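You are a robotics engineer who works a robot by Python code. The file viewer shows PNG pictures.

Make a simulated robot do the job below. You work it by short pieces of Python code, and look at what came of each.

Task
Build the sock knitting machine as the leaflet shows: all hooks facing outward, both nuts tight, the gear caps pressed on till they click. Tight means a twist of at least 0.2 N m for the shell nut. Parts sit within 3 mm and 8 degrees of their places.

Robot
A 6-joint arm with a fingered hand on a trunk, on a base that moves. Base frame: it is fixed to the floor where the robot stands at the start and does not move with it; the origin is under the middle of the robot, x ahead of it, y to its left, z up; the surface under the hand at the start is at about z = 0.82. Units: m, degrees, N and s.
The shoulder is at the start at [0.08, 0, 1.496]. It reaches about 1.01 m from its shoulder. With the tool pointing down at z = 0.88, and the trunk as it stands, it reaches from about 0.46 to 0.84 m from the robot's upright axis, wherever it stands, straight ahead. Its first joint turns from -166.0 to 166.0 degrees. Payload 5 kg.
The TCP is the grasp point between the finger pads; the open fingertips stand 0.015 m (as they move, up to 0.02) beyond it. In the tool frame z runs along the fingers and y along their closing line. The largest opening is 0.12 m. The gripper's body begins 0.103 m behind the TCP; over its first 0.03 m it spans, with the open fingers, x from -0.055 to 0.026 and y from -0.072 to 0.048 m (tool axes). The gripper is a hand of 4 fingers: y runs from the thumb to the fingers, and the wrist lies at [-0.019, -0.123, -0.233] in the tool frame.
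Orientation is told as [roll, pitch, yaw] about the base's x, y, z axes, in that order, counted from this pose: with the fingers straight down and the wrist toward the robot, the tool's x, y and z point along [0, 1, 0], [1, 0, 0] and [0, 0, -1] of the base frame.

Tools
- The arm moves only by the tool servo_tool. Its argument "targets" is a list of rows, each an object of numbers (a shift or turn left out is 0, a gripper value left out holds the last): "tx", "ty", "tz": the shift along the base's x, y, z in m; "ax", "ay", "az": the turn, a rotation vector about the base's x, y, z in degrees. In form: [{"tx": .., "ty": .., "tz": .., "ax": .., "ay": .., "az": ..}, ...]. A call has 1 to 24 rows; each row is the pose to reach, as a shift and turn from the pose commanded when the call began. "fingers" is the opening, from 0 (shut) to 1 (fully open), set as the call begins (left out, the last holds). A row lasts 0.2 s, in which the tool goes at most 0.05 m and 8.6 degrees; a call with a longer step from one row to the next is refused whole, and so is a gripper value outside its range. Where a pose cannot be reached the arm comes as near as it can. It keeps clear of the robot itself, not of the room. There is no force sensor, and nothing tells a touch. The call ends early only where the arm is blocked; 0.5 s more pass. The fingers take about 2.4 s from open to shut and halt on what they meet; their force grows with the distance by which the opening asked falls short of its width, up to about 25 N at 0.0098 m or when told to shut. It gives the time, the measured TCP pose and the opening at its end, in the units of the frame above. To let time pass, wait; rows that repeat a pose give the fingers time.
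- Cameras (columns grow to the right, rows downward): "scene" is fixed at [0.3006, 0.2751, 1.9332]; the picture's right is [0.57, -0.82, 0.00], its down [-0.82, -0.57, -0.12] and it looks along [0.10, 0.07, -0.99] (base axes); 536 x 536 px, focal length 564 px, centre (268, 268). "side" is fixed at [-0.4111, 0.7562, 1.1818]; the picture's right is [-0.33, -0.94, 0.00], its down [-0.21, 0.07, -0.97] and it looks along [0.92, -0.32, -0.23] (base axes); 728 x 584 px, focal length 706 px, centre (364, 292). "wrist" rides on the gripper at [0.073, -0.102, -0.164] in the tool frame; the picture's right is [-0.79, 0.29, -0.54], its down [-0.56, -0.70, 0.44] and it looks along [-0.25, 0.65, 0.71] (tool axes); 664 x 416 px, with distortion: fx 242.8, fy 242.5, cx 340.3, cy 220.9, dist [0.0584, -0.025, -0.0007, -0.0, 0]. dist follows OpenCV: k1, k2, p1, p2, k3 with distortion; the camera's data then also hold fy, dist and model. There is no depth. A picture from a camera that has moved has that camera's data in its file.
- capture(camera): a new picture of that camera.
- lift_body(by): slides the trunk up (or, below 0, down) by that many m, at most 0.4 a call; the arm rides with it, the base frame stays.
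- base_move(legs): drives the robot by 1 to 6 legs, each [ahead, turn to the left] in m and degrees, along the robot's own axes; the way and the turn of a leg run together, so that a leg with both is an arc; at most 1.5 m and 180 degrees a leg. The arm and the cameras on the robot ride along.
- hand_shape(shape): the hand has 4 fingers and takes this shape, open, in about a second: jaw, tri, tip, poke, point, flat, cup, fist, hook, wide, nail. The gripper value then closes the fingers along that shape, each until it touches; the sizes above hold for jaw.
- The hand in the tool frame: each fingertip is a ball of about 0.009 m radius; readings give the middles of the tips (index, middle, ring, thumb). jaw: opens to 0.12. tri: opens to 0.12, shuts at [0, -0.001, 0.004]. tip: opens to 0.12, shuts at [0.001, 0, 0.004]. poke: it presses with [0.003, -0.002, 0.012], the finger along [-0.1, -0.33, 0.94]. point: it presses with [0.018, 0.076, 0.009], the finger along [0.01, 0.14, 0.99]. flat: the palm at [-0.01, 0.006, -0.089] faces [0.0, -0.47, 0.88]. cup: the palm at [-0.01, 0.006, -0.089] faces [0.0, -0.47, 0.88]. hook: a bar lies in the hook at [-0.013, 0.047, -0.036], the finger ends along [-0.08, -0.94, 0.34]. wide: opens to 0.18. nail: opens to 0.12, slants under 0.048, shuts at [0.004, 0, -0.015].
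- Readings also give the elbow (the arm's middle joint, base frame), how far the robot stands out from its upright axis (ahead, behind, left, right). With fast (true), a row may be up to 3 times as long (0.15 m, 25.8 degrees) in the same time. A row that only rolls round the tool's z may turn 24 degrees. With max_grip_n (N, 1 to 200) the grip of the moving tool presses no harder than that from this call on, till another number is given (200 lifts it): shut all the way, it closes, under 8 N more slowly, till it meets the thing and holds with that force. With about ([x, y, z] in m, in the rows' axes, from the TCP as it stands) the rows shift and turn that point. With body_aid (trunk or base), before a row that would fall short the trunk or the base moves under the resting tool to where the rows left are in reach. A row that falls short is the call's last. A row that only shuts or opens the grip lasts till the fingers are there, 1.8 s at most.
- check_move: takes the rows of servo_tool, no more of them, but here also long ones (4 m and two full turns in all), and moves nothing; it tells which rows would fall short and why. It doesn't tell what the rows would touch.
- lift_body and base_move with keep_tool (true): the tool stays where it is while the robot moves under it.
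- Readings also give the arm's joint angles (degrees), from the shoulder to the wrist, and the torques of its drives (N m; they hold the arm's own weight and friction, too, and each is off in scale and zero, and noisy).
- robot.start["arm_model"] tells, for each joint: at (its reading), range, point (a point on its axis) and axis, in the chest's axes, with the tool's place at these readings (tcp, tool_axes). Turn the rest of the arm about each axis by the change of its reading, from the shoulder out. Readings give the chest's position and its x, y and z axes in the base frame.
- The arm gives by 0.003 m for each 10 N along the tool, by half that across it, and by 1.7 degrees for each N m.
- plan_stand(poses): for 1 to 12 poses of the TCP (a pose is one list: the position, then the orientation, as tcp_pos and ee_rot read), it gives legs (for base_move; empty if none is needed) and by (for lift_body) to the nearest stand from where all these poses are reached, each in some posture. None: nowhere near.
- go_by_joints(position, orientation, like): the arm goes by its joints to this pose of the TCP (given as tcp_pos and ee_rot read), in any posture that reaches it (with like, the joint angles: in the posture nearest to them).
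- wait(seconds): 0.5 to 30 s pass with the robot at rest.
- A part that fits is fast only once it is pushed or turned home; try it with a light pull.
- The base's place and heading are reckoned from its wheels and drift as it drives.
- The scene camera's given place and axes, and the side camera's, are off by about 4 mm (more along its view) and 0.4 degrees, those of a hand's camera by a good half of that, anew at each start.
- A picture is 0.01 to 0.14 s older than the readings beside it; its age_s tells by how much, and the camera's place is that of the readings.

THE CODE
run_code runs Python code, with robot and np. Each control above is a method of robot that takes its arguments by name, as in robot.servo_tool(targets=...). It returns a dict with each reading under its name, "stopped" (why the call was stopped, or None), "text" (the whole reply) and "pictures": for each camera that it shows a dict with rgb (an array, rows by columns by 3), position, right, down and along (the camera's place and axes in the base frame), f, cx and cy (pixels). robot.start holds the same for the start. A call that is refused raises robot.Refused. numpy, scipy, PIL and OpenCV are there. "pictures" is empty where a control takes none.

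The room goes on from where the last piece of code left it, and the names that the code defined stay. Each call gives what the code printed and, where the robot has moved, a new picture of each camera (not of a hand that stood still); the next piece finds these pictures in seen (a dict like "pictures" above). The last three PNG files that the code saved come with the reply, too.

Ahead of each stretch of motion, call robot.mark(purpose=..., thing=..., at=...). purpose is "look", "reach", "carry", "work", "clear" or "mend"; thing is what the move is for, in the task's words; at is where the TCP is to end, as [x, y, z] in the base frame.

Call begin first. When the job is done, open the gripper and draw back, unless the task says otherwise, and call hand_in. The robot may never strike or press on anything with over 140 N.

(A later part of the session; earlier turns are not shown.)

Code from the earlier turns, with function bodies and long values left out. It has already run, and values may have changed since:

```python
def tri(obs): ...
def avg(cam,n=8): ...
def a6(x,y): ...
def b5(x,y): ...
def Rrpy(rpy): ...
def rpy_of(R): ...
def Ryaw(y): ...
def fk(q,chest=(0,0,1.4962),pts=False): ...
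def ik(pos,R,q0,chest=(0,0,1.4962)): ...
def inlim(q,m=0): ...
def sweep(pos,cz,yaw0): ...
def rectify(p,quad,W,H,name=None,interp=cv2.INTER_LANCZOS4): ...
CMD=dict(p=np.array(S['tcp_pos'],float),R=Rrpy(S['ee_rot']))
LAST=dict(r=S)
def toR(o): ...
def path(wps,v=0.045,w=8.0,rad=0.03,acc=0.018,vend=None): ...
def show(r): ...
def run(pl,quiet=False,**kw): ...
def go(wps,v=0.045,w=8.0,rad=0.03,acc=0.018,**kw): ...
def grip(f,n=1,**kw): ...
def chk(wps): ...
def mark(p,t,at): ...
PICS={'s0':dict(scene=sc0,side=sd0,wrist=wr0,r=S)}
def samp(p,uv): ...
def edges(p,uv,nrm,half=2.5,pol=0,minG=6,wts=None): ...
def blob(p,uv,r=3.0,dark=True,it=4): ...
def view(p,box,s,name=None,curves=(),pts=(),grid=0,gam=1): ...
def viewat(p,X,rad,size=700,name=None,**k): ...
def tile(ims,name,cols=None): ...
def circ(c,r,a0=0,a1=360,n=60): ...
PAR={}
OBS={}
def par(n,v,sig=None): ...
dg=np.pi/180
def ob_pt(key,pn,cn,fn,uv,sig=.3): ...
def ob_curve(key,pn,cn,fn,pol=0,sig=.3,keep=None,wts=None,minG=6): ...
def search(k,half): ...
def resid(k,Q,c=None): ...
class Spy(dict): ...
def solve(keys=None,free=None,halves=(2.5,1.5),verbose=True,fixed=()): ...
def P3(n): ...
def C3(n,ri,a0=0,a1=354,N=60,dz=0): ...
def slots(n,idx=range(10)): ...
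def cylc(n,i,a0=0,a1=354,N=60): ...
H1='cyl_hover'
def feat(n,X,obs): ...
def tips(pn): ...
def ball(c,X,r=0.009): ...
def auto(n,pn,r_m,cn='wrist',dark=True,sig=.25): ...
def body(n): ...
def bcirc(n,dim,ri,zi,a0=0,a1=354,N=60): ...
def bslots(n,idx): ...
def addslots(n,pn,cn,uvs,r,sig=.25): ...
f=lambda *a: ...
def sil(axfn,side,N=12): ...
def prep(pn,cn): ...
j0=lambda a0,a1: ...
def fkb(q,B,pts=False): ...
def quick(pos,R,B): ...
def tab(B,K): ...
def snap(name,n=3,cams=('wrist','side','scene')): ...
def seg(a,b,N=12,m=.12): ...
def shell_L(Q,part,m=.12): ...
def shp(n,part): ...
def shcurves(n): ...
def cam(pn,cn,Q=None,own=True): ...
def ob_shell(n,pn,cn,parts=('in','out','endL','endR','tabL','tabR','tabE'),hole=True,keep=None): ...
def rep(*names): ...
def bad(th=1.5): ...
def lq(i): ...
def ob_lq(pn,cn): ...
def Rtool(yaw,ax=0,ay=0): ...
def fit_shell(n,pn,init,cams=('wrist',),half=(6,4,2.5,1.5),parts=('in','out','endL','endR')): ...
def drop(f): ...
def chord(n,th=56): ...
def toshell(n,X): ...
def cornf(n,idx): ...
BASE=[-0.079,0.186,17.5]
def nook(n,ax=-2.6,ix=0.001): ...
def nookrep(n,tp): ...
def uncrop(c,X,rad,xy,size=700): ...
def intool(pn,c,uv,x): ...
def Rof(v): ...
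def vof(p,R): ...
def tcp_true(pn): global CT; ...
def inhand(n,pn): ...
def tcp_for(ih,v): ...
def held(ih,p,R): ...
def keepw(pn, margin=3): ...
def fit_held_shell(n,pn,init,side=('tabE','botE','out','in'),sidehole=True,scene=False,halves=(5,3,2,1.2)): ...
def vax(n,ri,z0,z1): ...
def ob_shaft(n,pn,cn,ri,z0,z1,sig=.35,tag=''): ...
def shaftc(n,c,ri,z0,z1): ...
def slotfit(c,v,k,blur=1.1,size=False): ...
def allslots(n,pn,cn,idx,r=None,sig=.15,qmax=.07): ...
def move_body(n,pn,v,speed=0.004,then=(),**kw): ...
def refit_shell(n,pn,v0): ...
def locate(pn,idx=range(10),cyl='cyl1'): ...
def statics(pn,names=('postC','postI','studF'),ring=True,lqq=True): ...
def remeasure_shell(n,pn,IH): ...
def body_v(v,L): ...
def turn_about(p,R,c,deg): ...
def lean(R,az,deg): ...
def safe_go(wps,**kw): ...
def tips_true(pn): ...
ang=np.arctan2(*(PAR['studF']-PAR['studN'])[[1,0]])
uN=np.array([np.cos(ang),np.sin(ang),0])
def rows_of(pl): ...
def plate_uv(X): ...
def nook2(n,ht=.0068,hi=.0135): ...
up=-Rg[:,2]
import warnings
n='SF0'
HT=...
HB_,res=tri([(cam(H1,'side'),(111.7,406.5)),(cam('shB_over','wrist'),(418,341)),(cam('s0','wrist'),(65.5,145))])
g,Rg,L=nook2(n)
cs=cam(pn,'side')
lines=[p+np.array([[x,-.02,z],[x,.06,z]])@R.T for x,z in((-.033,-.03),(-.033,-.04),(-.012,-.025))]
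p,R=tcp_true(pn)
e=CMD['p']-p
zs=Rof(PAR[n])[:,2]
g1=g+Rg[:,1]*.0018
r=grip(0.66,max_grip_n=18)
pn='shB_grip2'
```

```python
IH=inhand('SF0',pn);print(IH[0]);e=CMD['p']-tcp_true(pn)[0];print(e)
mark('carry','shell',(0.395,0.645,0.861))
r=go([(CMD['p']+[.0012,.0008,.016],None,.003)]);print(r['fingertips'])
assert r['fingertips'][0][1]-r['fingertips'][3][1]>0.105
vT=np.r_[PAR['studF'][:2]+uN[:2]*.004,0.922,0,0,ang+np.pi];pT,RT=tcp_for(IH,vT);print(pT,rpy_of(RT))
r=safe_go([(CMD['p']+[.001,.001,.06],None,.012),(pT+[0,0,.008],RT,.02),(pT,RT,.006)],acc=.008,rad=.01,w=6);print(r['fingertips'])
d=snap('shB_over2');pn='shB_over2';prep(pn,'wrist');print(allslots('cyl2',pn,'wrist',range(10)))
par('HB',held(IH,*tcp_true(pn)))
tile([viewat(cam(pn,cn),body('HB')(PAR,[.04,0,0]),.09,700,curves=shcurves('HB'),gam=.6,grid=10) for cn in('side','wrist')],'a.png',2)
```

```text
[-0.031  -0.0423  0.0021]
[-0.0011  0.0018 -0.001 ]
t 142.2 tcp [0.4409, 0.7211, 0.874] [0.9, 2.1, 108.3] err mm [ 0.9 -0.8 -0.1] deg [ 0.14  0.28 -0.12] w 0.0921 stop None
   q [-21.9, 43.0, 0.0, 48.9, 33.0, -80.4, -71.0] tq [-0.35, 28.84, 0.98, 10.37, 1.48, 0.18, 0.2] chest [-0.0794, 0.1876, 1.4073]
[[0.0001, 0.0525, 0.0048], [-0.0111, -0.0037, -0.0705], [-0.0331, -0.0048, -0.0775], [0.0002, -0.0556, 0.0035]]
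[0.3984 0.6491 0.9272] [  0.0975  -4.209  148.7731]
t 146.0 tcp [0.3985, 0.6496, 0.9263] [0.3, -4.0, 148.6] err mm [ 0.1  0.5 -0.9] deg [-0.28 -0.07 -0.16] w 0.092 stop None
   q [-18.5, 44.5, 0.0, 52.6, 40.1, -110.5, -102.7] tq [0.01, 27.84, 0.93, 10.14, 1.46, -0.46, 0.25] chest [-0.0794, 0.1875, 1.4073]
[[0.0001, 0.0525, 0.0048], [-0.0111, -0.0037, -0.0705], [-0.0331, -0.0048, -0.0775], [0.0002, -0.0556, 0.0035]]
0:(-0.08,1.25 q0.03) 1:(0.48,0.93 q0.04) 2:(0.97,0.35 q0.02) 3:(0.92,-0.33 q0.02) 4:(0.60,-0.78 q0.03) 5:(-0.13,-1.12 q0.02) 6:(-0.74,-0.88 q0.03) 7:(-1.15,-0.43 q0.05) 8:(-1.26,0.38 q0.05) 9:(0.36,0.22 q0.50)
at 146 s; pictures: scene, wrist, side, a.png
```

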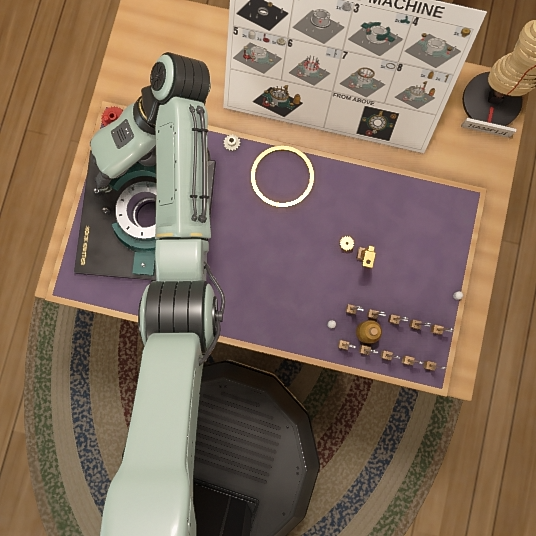

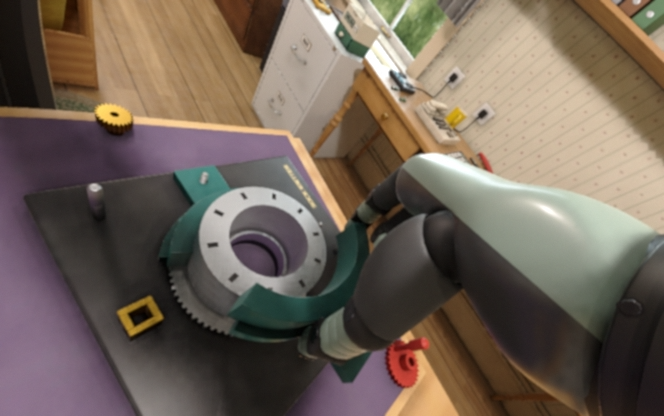

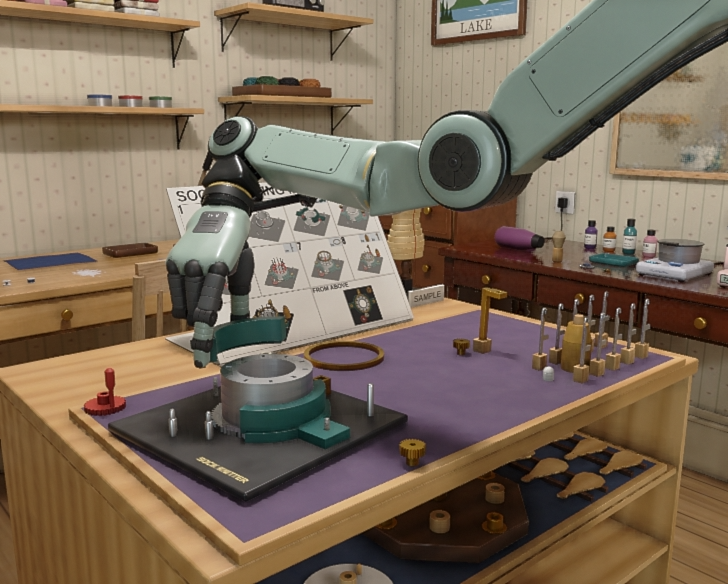

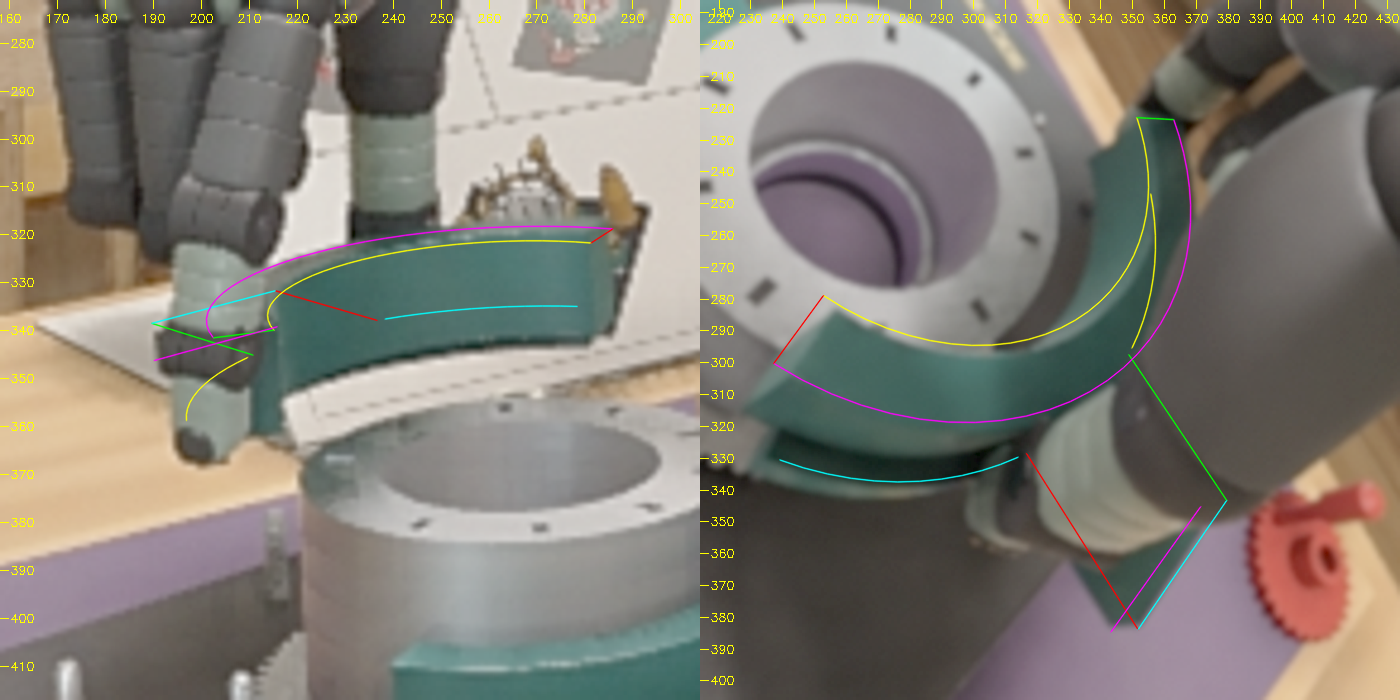

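```python
_shell_L0=shell_L
def shell_L(Q,part,m=.12):
    D,hw,xe,ri,ro,h,al,rf,th=Q['shd'];A=al/dg;e=lambda r,s,z:[D-r*np.cos(al),s*r*np.sin(al),z]
    if part=='inbot': return circ([D,0,0],ri,180-A*(1-m/2),180+A*(1-m/2),30)
    if part=='vLo': return seg(e(ro,1,0),e(ro,1,h),8,m)
    if part=='vRi': return seg(e(ri,-1,0),e(ri,-1,h),8,m)
    return _shell_L0(Q,part,m)
def shcurves(n): return [body(n)(PAR,shell_L(PAR,p,0)) for p in('tabL','tabR','tabE','in','out','endL','endR','footL','footR','botE','inbot','vLo','vRi')]
def wrist_far(pn):
    prep(pn,'wrist')
    for _ in range(2):
        allslots('cyl2',pn,'wrist',range(10));solve(lambda k:k[1]==pn and k[0]=='cyl2slots',free=['w_'+pn],halves=(0,),verbose=0)
    o=[auto('nutB',pn,.003),auto('pin',pn,.0025,dark=False,sig=.3)]
    solve(lambda k:k[1]==pn and k[0] in('cyl2slots','nutB','pin'),free=['w_'+pn],halves=(0,),verbose=0)
    p,R=tcp_true(pn);print(o,'true-read',np.round((p-PICS[pn]['r']['tcp_pos'])*1e3,2),'true-cmd',np.round((p-PICS[pn]['cmd'][0])*1e3,2))
wrist_far(pn)
n='HB';par(n,held(IH,*tcp_true(pn)),[.01,.01,.01,.06,.06,.1])
ob_shell(n,pn,'wrist',('in','endL'),hole=False,keep=lambda u:u[:,0]<335);solve(lambda k:k[0].startswith(n),free=[n],halves=(6,4),verbose=0)
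ob_shell(n,pn,'wrist',('out',),hole=False,keep=keepw(pn,6));ob_curve(n+'inbot',pn,'wrist',shp(n,'inbot'),sig=.4,keep=lambda u:u[:,1]<270);ob_curve(n+'vRi',pn,'wrist',shp(n,'vRi'),sig=.5);ob_curve(n+'vLo',pn,'wrist',shp(n,'vLo'),sig=.5)
ob_curve(n+'inbot',pn,'side',shp(n,'inbot'),sig=.3,keep=lambda u:u[:,0]>221);ob_curve(n+'vRi',pn,'side',shp(n,'vRi'),sig=.4)
ob_shell(n,pn,'scene',('in',),hole=False,keep=lambda u:(u[:,0]<154)&(u[:,0]>122))
SD=solve(lambda k:k[0].startswith(n),free=[n],halves=(3,2,1.2),verbose=2);print(PAR[n][3:]/dg,inhand(n,pn)[0],IH[0])
print('hole - stud',(body(n)(PAR,[0,0,-.01])-PAR['studF'])*1e3,'arc centre - cyl',(body(n)(PAR,[.0991,0,0])-PAR['cyl2'][:3])*1e3)
def showfit(n,pn,cams,X,rad,curves,size=640,name='a.png'):
    tile([viewat(cam(pn,cn),X,rad,size,curves=curves,gam=.6,pts=[o['uv'][o['ok']] if o.get('curve') else o['uv'] for k,o in OBS.items() if k[0].startswith(n) and k[1]==pn and k[2]==cn]) for cn in cams],name,min(3,len(cams)))
showfit(n,pn,('side','wrist','scene'),body(n)(PAR,[.04,0,0]),.085,shcurves(n))
```

```text
[array([-0.19, -0.13]), array([-0.26,  0.05])] true-read [ 1.07 -1.82  1.28] true-cmd [ 1.12 -1.37  0.33]
HB [ 0.4558  0.652   0.9141 -0.03    0.0077 -2.6888] sd [ 0.52  0.24  0.64  5.26 19.1   2.88]
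rms {'HBin shB_over2 wrist': (0.63, 13), 'HBendL shB_over2 wrist': (0.59, 3), 'HBvLo shB_over2 wrist': (0.24, 4), 'HBinbot shB_over2 side': (0.33, 19), 'HBvRi shB_over2 side': (0.65, 7), 'HBin shB_over2 scene': (0.65, 14)}
[  -1.7206    0.4431 -154.0558] [-0.0329 -0.0467  0.01  ] [-0.031  -0.0423  0.0021]
hole - stud [ 8.6602 -0.1805 34.2578] arc centre - cyl [ 4.979   7.3354 10.7943]
at 146 s; pictures: a.png
```

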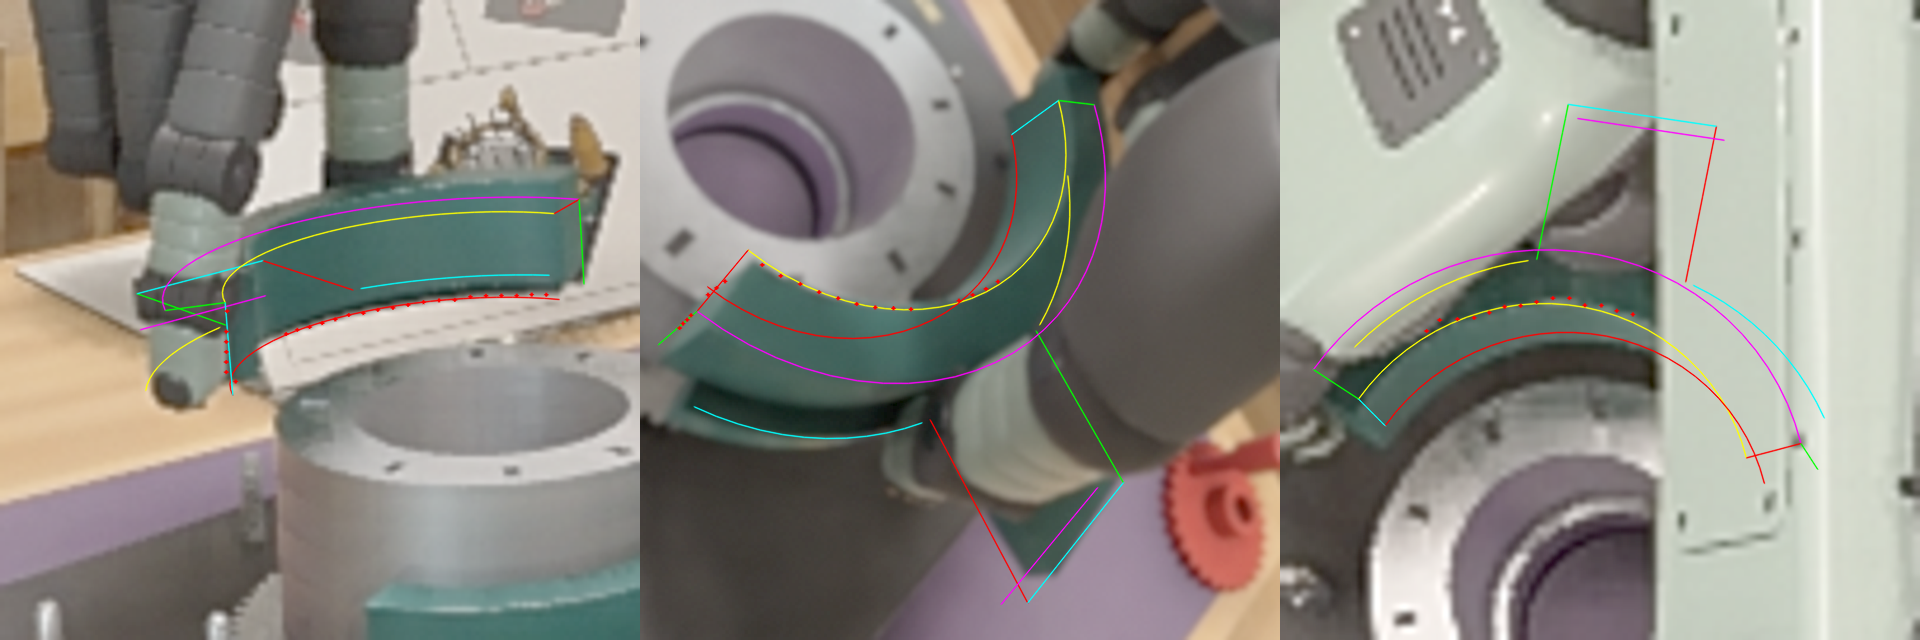

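```python
import inspect
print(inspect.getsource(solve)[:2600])
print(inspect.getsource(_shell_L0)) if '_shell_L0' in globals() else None
print(PAR['shd'])
pn='shB_over2'
drop(lambda k:k[0].startswith('HB'))
v0=held(IH,*tcp_true(pn));print(v0[:3],v0[3:]/dg)
par('HB',v0,[.01,.01,.01,.06,.06,.1])
X=body('HB')(PAR,[0.03,0,0.02])
showfit('HB',pn,['wrist','side','scene'],X,.08,shcurves('HB'),640)
```

```text
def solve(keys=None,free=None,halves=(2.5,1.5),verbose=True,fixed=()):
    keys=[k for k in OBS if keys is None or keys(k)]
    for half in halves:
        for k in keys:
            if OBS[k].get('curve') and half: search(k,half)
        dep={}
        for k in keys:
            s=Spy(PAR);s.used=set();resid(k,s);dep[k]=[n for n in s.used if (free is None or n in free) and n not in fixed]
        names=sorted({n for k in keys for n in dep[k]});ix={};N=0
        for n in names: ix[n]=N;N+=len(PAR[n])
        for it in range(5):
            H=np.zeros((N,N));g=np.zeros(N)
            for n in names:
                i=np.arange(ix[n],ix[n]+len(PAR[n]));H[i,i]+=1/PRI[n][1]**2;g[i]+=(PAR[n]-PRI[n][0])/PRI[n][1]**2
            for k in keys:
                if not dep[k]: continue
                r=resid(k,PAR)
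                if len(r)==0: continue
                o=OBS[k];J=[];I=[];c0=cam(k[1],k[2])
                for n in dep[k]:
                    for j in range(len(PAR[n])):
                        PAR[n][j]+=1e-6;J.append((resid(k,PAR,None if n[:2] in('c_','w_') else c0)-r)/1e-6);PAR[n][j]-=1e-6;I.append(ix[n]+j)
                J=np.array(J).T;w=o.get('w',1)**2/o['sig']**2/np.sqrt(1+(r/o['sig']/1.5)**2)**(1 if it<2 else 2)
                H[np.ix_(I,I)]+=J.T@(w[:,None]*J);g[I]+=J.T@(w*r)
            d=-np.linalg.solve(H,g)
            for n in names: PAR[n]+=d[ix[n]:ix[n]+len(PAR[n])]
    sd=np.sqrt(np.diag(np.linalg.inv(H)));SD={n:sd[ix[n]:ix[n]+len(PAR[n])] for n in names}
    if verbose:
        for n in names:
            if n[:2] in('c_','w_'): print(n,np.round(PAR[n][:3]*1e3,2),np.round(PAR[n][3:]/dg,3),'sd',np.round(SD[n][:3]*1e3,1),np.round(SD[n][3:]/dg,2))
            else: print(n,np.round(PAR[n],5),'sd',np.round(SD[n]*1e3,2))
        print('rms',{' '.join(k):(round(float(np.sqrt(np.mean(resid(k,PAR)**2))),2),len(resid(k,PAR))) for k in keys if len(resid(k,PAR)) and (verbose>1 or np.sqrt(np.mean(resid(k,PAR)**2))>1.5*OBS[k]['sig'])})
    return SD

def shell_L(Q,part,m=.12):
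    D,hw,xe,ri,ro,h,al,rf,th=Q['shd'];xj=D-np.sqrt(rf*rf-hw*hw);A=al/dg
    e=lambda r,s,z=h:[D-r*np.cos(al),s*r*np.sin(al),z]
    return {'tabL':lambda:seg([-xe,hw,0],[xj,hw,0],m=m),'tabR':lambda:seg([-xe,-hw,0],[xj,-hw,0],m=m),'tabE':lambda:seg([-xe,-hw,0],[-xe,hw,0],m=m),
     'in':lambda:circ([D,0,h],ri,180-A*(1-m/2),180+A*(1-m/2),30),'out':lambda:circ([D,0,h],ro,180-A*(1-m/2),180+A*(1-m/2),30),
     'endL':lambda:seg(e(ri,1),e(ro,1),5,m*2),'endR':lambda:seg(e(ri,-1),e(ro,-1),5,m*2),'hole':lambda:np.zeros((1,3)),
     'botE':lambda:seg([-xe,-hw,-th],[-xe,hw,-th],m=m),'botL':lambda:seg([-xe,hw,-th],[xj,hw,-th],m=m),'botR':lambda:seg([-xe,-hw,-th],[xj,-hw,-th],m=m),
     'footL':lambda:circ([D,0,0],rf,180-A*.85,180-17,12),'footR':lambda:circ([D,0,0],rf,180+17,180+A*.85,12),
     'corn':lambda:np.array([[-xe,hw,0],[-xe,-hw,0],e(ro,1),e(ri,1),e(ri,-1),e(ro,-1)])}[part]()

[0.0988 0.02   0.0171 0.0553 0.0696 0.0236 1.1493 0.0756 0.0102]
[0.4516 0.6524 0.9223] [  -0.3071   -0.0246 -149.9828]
at 146 s; pictures: a.png
```

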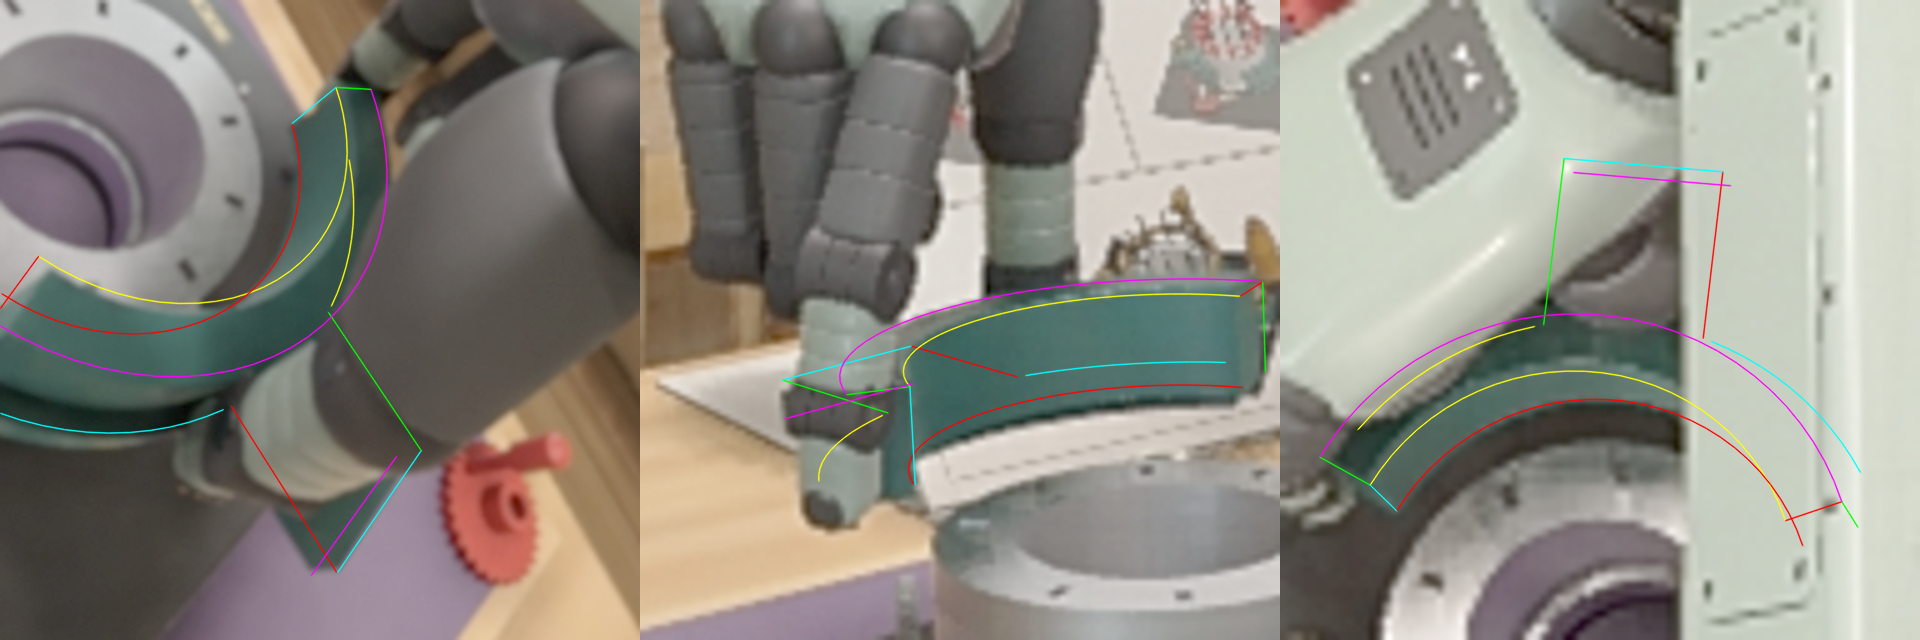

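```python
tile([view(cam(pn,'wrist'),(235,205,415,385),5.2,gam=.6,grid=10),viewat(cam(pn,'scene'),X,.08,936,gam=.6,grid=10)],'a.png')
viewat(cam(pn,'side'),X,.075,1300,'b.png',gam=.6,grid=10);
```

```text
at 146 s; pictures: a.png, b.png
```

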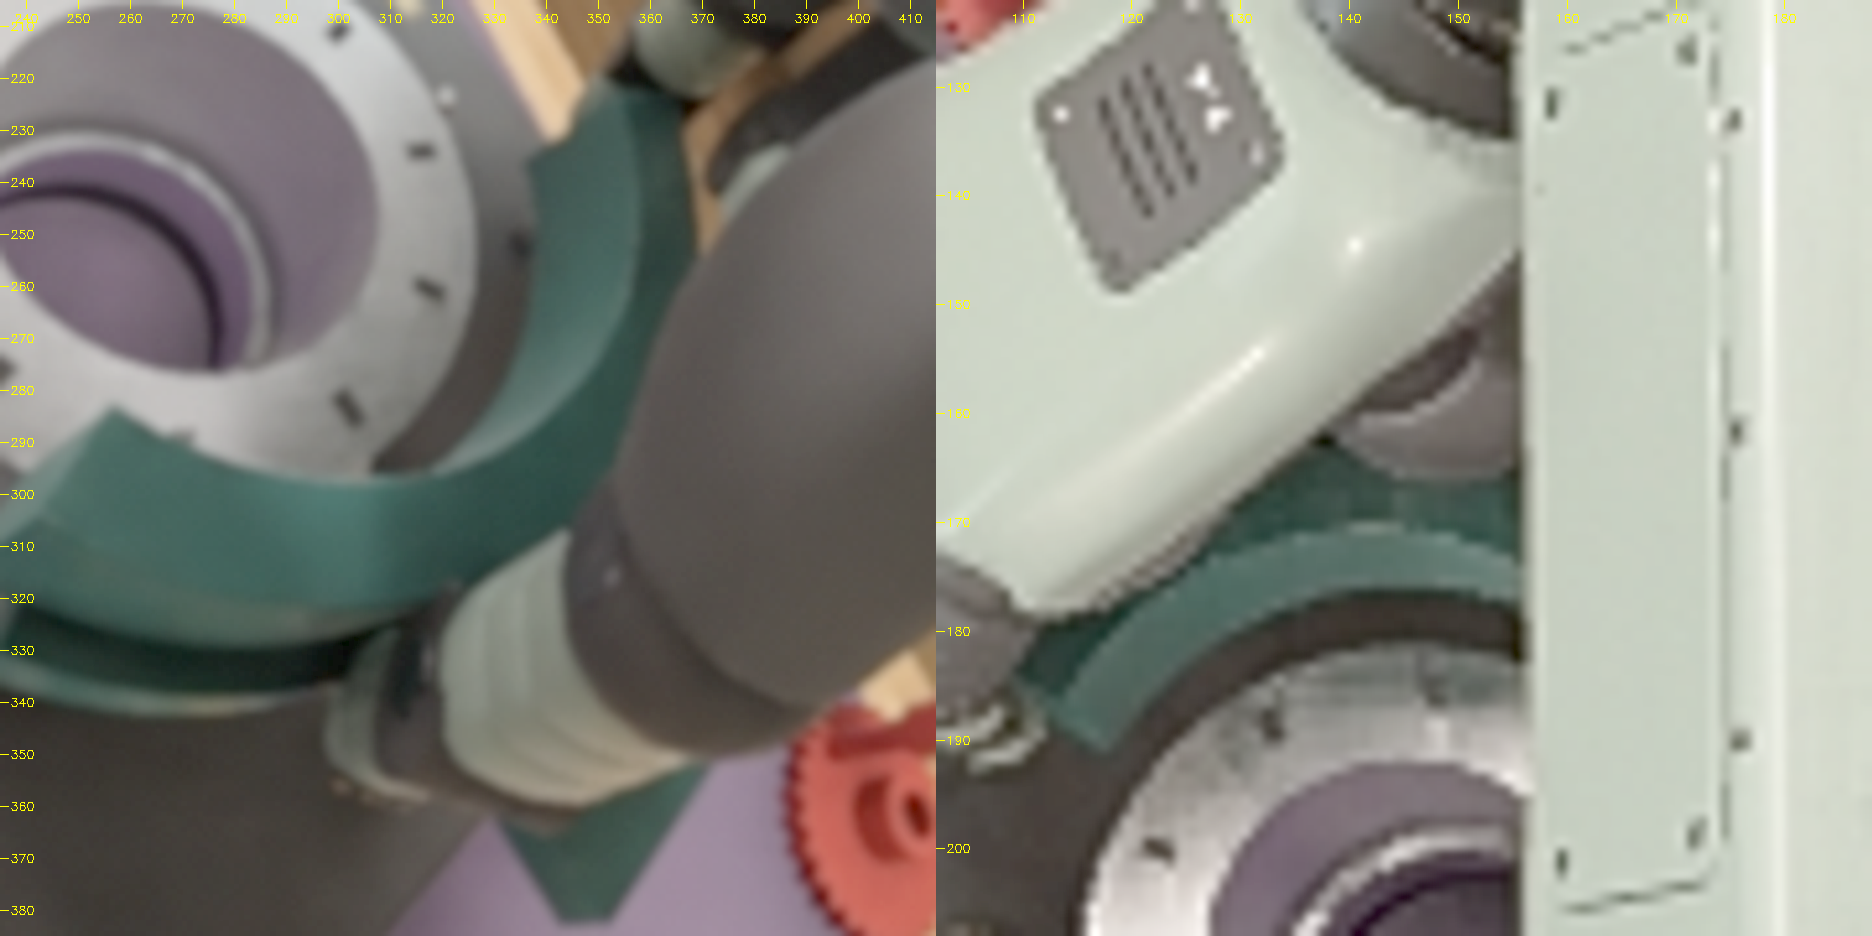

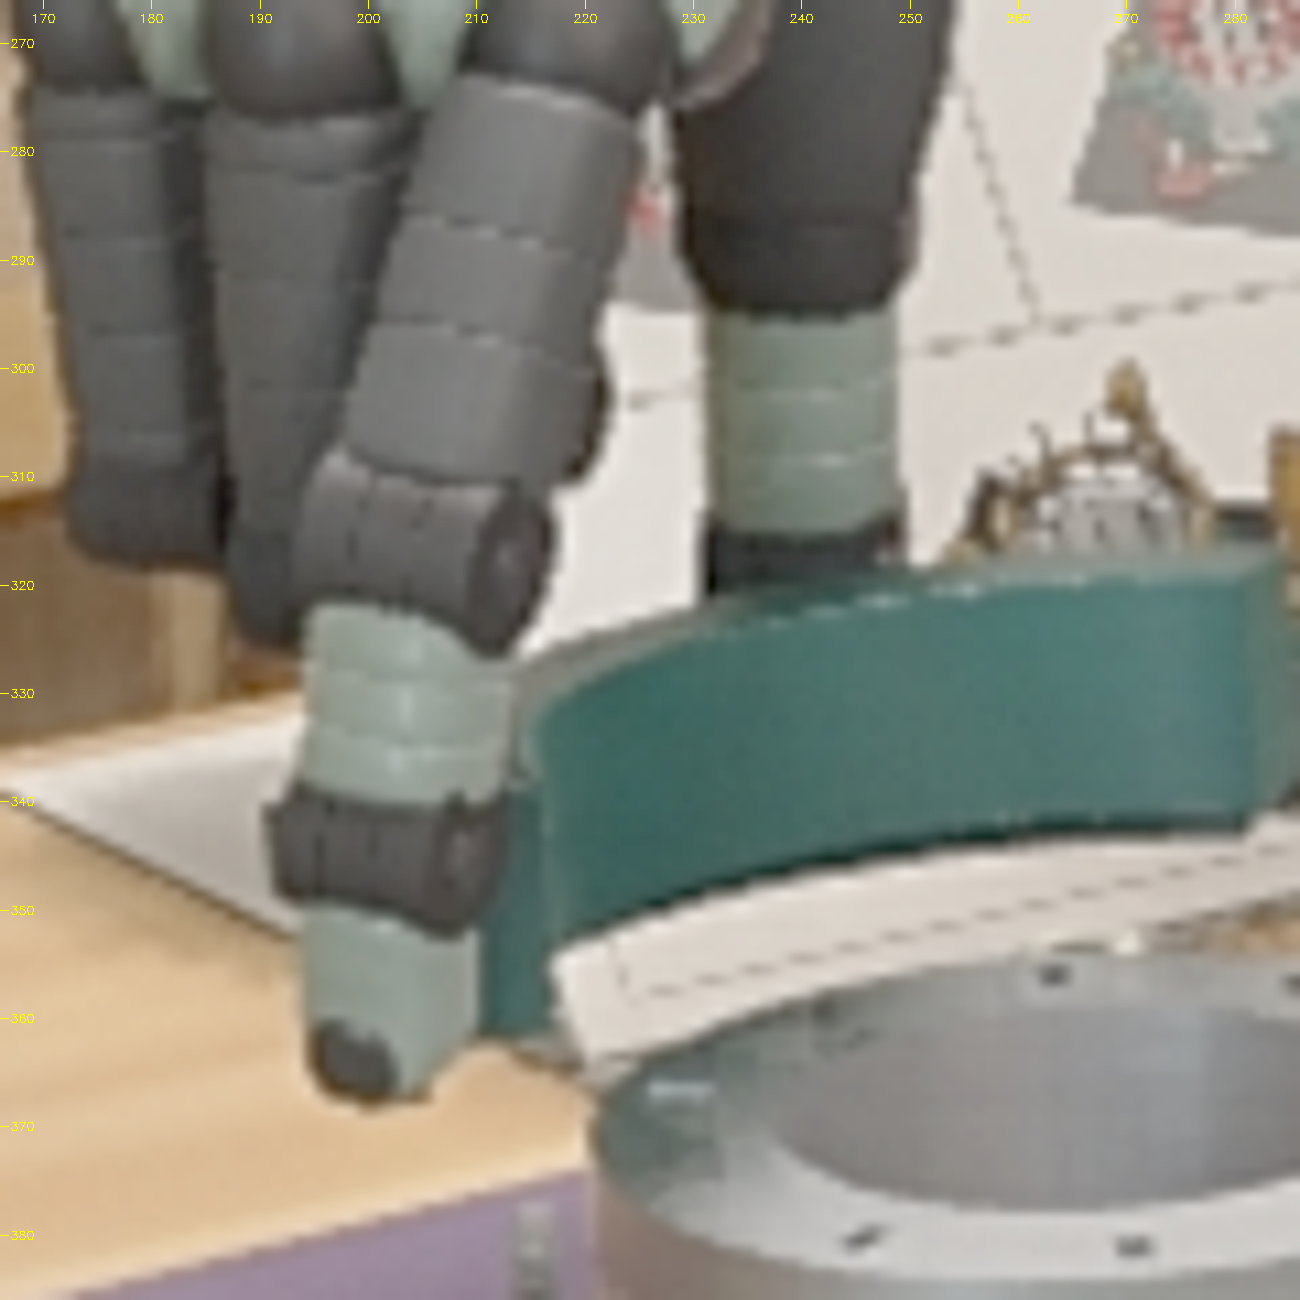

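```python
def shpts(n,idx):
    T=body(n)
    def f(Q,c=None):
        C=shell_L(Q,'corn');D,hw,xe,ri,ro,h,al,rf,th=Q['shd']
        C=np.vstack([C,C[0]-[0,0,th],C[1]-[0,0,th]]);return T(Q,C[idx])
    return f
drop(lambda k:k[0].startswith('HB'));par('HB',v0,[.01,.01,.01,.06,.06,.1])
ob_pt('HBc',pn,'wrist',shpts('HB',[3,2,0,6]),[(256.7,283.3),(243,305),(353,382),(343,382.3)],.6)
ob_pt('HBc',pn,'scene',shpts('HB',[4,5]),[(117.5,191),(112.8,187.2)],.4)
solve(lambda k:k[0].startswith('HB'),free=['HB'],halves=(0,),verbose=2)
ob_shell('HB',pn,'wrist',('in','endL'),hole=False)
ob_shell('HB',pn,'scene',('in','out'),hole=False,keep=lambda u:(u[:,0]<154))
ob_shell('HB',pn,'side',('in',),hole=False,keep=lambda u:(u[:,0]<280)&(u[:,0]>218))
ob_shell('HB',pn,'side',('out',),hole=False,keep=lambda u:(u[:,0]<254)&(u[:,0]>216))
solve(lambda k:k[0].startswith('HB'),free=['HB'],halves=(2,1.5,1.2),verbose=2)
print(PAR['HB'][3:]/dg,(PAR['HB'][:3]-v0[:3])*1e3)
showfit('HB',pn,['wrist','side','scene'],X,.08,shcurves('HB'),640)
```

```text
HB [ 0.4501  0.6522  0.9198 -0.1178 -0.033  -2.5376] sd [ 0.33  1.3   2.   14.13 18.22  9.66]
rms {'HBc shB_over2 wrist': (0.59, 8), 'HBc shB_over2 scene': (1.72, 4)}
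HB [ 0.4506  0.6516  0.921  -0.1113 -0.0228 -2.5405] sd [0.27 0.2  0.24 4.1  6.07 2.94]
rms {'HBc shB_over2 wrist': (1.08, 8), 'HBc shB_over2 scene': (1.68, 4), 'HBin shB_over2 wrist': (0.56, 9), 'HBendL shB_over2 wrist': (0.36, 4), 'HBin shB_over2 scene': (1.0, 4), 'HBout shB_over2 scene': (0.6, 10), 'HBin shB_over2 side': (0.69, 15), 'HBout shB_over2 side': (0.69, 8)}
[  -6.3756   -1.3053 -145.5594] [-1.0673 -0.8463 -1.3252]
at 146 s; pictures: a.png
```

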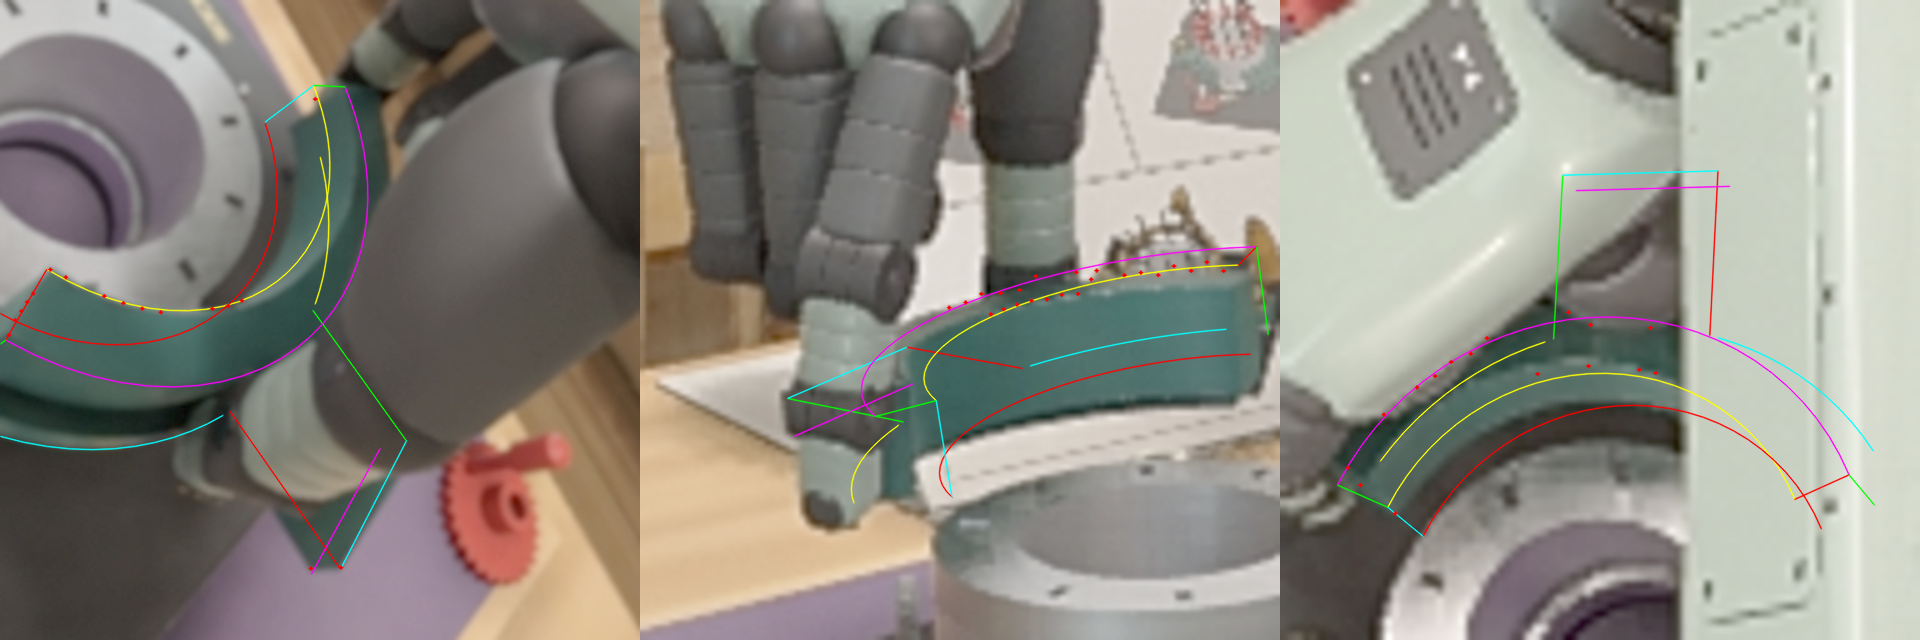

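```python
drop(lambda k:k[0].startswith('HB'));par('HB',v0,[.01,.01,.01,.06,.06,.1])
ob_pt('HBc',pn,'wrist',shpts('HB',[3,2,0,6]),[(256.7,283.3),(243,305),(353,382),(343,382.3)],.8)
ob_pt('HBc',pn,'scene',shpts('HB',[4]),[(112.8,187.2)],.6)
ob_shell('HB',pn,'side',('in',),hole=False,keep=lambda u:(u[:,0]<280)&(u[:,0]>218))
ob_shell('HB',pn,'side',('out',),hole=False,keep=lambda u:(u[:,0]<254)&(u[:,0]>216))
ob_shell('HB',pn,'scene',('in',),hole=False,keep=lambda u:(u[:,0]<154))
solve(lambda k:k[0].startswith('HB'),free=['HB'],halves=(2,1.5),verbose=2)
ob_shell('HB',pn,'wrist',('in','endL'),hole=False)
solve(lambda k:k[0].startswith('HB'),free=['HB'],halves=(2,1.5,1.2),verbose=2)
print(PAR['HB'][3:]/dg,(PAR['HB'][:3]-v0[:3])*1e3)
showfit('HB',pn,['wrist','side','scene'],X,.08,shcurves('HB'),640)
```

```text
HB [ 0.4512  0.6551  0.9202 -0.0312  0.0469 -2.5912] sd [0.29 0.29 0.31 5.2  7.14 4.  ]
rms {'HBc shB_over2 wrist': (0.71, 8), 'HBc shB_over2 scene': (0.88, 2), 'HBin shB_over2 side': (0.34, 21), 'HBout shB_over2 side': (0.24, 8), 'HBin shB_over2 scene': (0.51, 18)}
HB [ 0.4521  0.6543  0.9204 -0.023   0.0506 -2.6035] sd [0.28 0.22 0.28 4.25 6.31 3.  ]
rms {'HBc shB_over2 wrist': (1.18, 8), 'HBc shB_over2 scene': (1.27, 2), 'HBin shB_over2 side': (0.41, 20), 'HBout shB_over2 side': (0.43, 9), 'HBin shB_over2 scene': (0.42, 19), 'HBin shB_over2 wrist': (0.29, 26), 'HBendL shB_over2 wrist': (0.23, 3)}
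[  -1.3147    2.899  -149.1711] [ 0.4223  1.9443 -1.8798]
at 146 s; pictures: a.png
```

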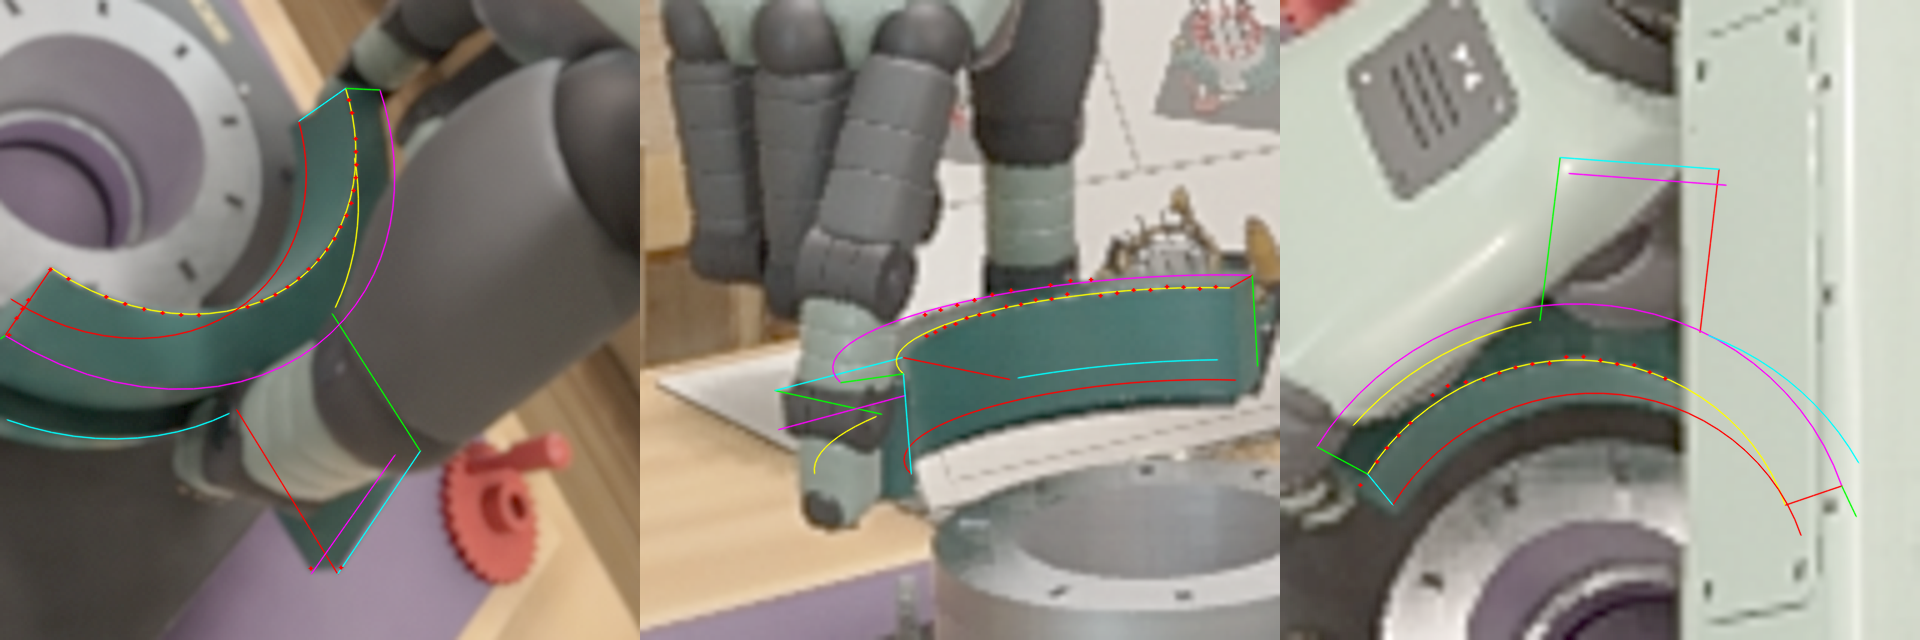

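```python
_shell_L1=shell_L
def shell_L(Q,part,m=.12):
    D,hw,xe,ri,ro,h,al,rf,th=Q['shd'];A=al/dg;e=lambda r,s,z:[D-r*np.cos(al),s*r*np.sin(al),z]
    if part=='vLi': return seg(e(ri,1,0),e(ri,1,h),8,m)
    if part=='wb': return circ([D,0,Q['shz'][0]],ri,180-A*(1-m/2),180+A*(1-m/2),30)
    return _shell_L1(Q,part,m)
par('shz',[-.003],.003)
ob_curve('HBwb',pn,'wrist',shp('HB','wb'),sig=.4,keep=lambda u:(u[:,0]>322))
ob_curve('HBwb',pn,'scene',shp('HB','wb'),sig=.4,keep=lambda u:(u[:,0]<154))
ob_curve('HBout',pn,'wrist',shp('HB','out'),sig=.4,keep=lambda u:(u[:,1]<250))
ob_curve('HBtE',pn,'wrist',shp('HB','tabE'),sig=.4,keep=lambda u:(u[:,1]>356))
ob_curve('HBbL',pn,'wrist',shp('HB','botL'),sig=.4,keep=lambda u:(u[:,1]>365))
ob_curve('HBvRi',pn,'side',shp('HB','vRi'),sig=.4,minG=2)
ob_curve('HBvLi',pn,'side',shp('HB','vLi'),sig=.4,minG=2)
solve(lambda k:k[0].startswith('HB'),free=['HB','shz'],halves=(3,2,1.5,1.2),verbose=2)
print(PAR['HB'][3:]/dg,(PAR['HB'][:3]-v0[:3])*1e3)
cv=lambda n:[body(n)(PAR,shell_L(PAR,p,0)) for p in('tabL','tabR','tabE','in','out','endL','endR','botL','botE','wb','vLi','vRi')]
showfit('HB',pn,['wrist','side','scene'],X,.08,cv('HB'),640)
```

```text
HB [ 0.4517  0.6541  0.9203 -0.0317  0.048  -2.5958] sd [0.1  0.11 0.12 2.63 2.49 1.49]
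shz [-0.0037] sd [0.32]
rms {'HBc shB_over2 wrist': (1.06, 8), 'HBc shB_over2 scene': (1.12, 2), 'HBin shB_over2 side': (0.41, 20), 'HBout shB_over2 side': (0.32, 10), 'HBin shB_over2 scene': (0.38, 19), 'HBin shB_over2 wrist': (0.56, 21), 'HBendL shB_over2 wrist': (0.21, 4), 'HBwb shB_over2 wrist': (0.34, 11), 'HBwb shB_over2 scene': (0.13, 18), 'HBout shB_over2 wrist': (0.59, 4), 'HBtE shB_over2 wrist': (0.07, 8), 'HBbL shB_over2 wrist': (0.22, 4), 'HBvRi shB_over2 side': (0.18, 7), 'HBvLi shB_over2 side': (0.73, 8)}
[  -1.8151    2.7527 -148.7297] [ 0.0811  1.6921 -2.0022]
at 146 s; pictures: a.png
```

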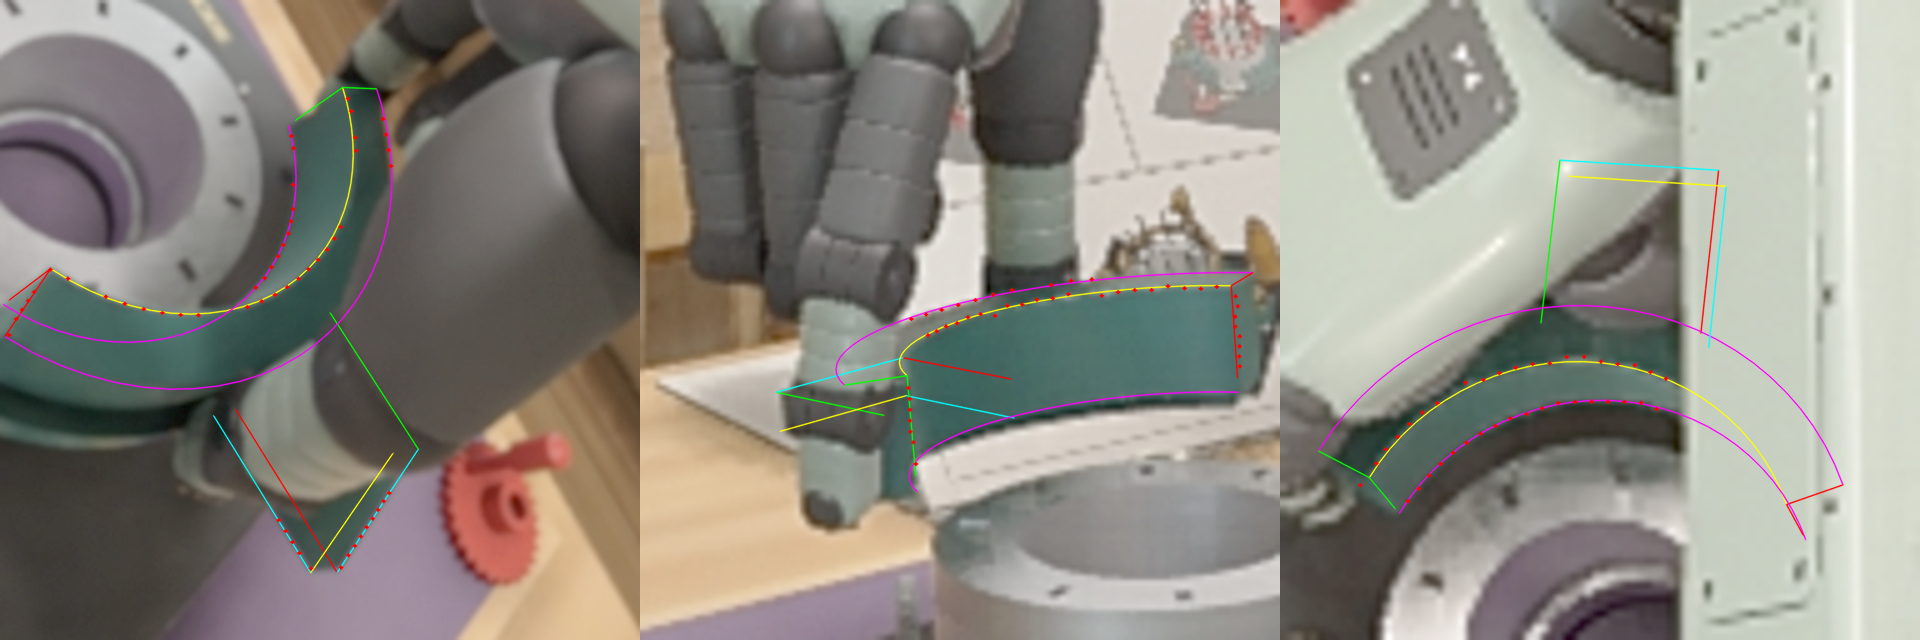

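```python
IH=inhand('HB',pn)
sF=PAR['studF'].copy();uF=np.array([np.cos(30.3*dg),np.sin(30.3*dg),0])
def cmd_for(n,pn,v):
    p,R=tcp_true(pn);p2,R2=tcp_for(inhand(n,pn),v);cp,cR=PICS[pn]['cmd'];return cp+(p2-p),R2@R.T@cR
vA=np.r_[sF[:2]+.005*uF[:2],0.919,0,0,-149.5*dg];vB=np.r_[sF[:2]+.003*uF[:2],0.883,0,0,-149.5*dg]
pA,RA=cmd_for('HB',pn,vA);pB,RB=cmd_for('HB',pn,vB)
print(pA,pB,rpy_of(RB))
mark('carry','far shell',pB)
r=safe_go([(pA,RA,.004),(pB,RB,.007)],rad=.002,w=2.5,acc=.004)
snap('shB_low');show(r) if 0 else None
pn='shB_low';wrist_far(pn)
v0=held(IH,*tcp_true(pn));print(v0[:3],v0[3:]/dg,np.round(LAST['r']['fingertips'],4) if 'fingertips' in LAST['r'] else LAST['r'].keys())
drop(lambda k:k[0].startswith('HB'));par('HB',v0,[.01,.01,.01,.06,.06,.1])
X=body('HB')(PAR,[0.03,0,0.02])
showfit('HB',pn,['wrist','side','scene'],X,.08,cv('HB'),640)
```

```text
[0.3977 0.65   0.9232] [0.396  0.6489 0.8872] [ -2.8849  -2.7911 148.1849]
t 148.0 tcp [0.3972, 0.6488, 0.8869] [-2.6, -2.9, 148.4] err mm [ 1.2 -0.1 -0.3] deg [-0.18  0.24  0.23] w 0.092 stop None
   q [-18.5, 41.4, 0.0, 52.2, 38.9, -105.0, -106.8] tq [-0.4, 28.06, 1.0, 9.87, 1.52, -0.43, 0.19] chest [-0.0793, 0.1876, 1.4073]
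[array([ 0.13, -0.14]), array([-0.26, -0.2 ])] true-read [ 0.03 -1.31 -0.78] true-cmd [ 1.23 -1.45 -1.09]
[0.4497 0.6536 0.8813] [   0.1815    0.3358 -149.1939] [[ 0.0001  0.0525  0.0048]
 [-0.0111 -0.0037 -0.0705]
 [-0.0331 -0.0048 -0.0775]
 [ 0.0002 -0.0556  0.0035]]
at 148 s; pictures: scene, wrist, side, a.png
```

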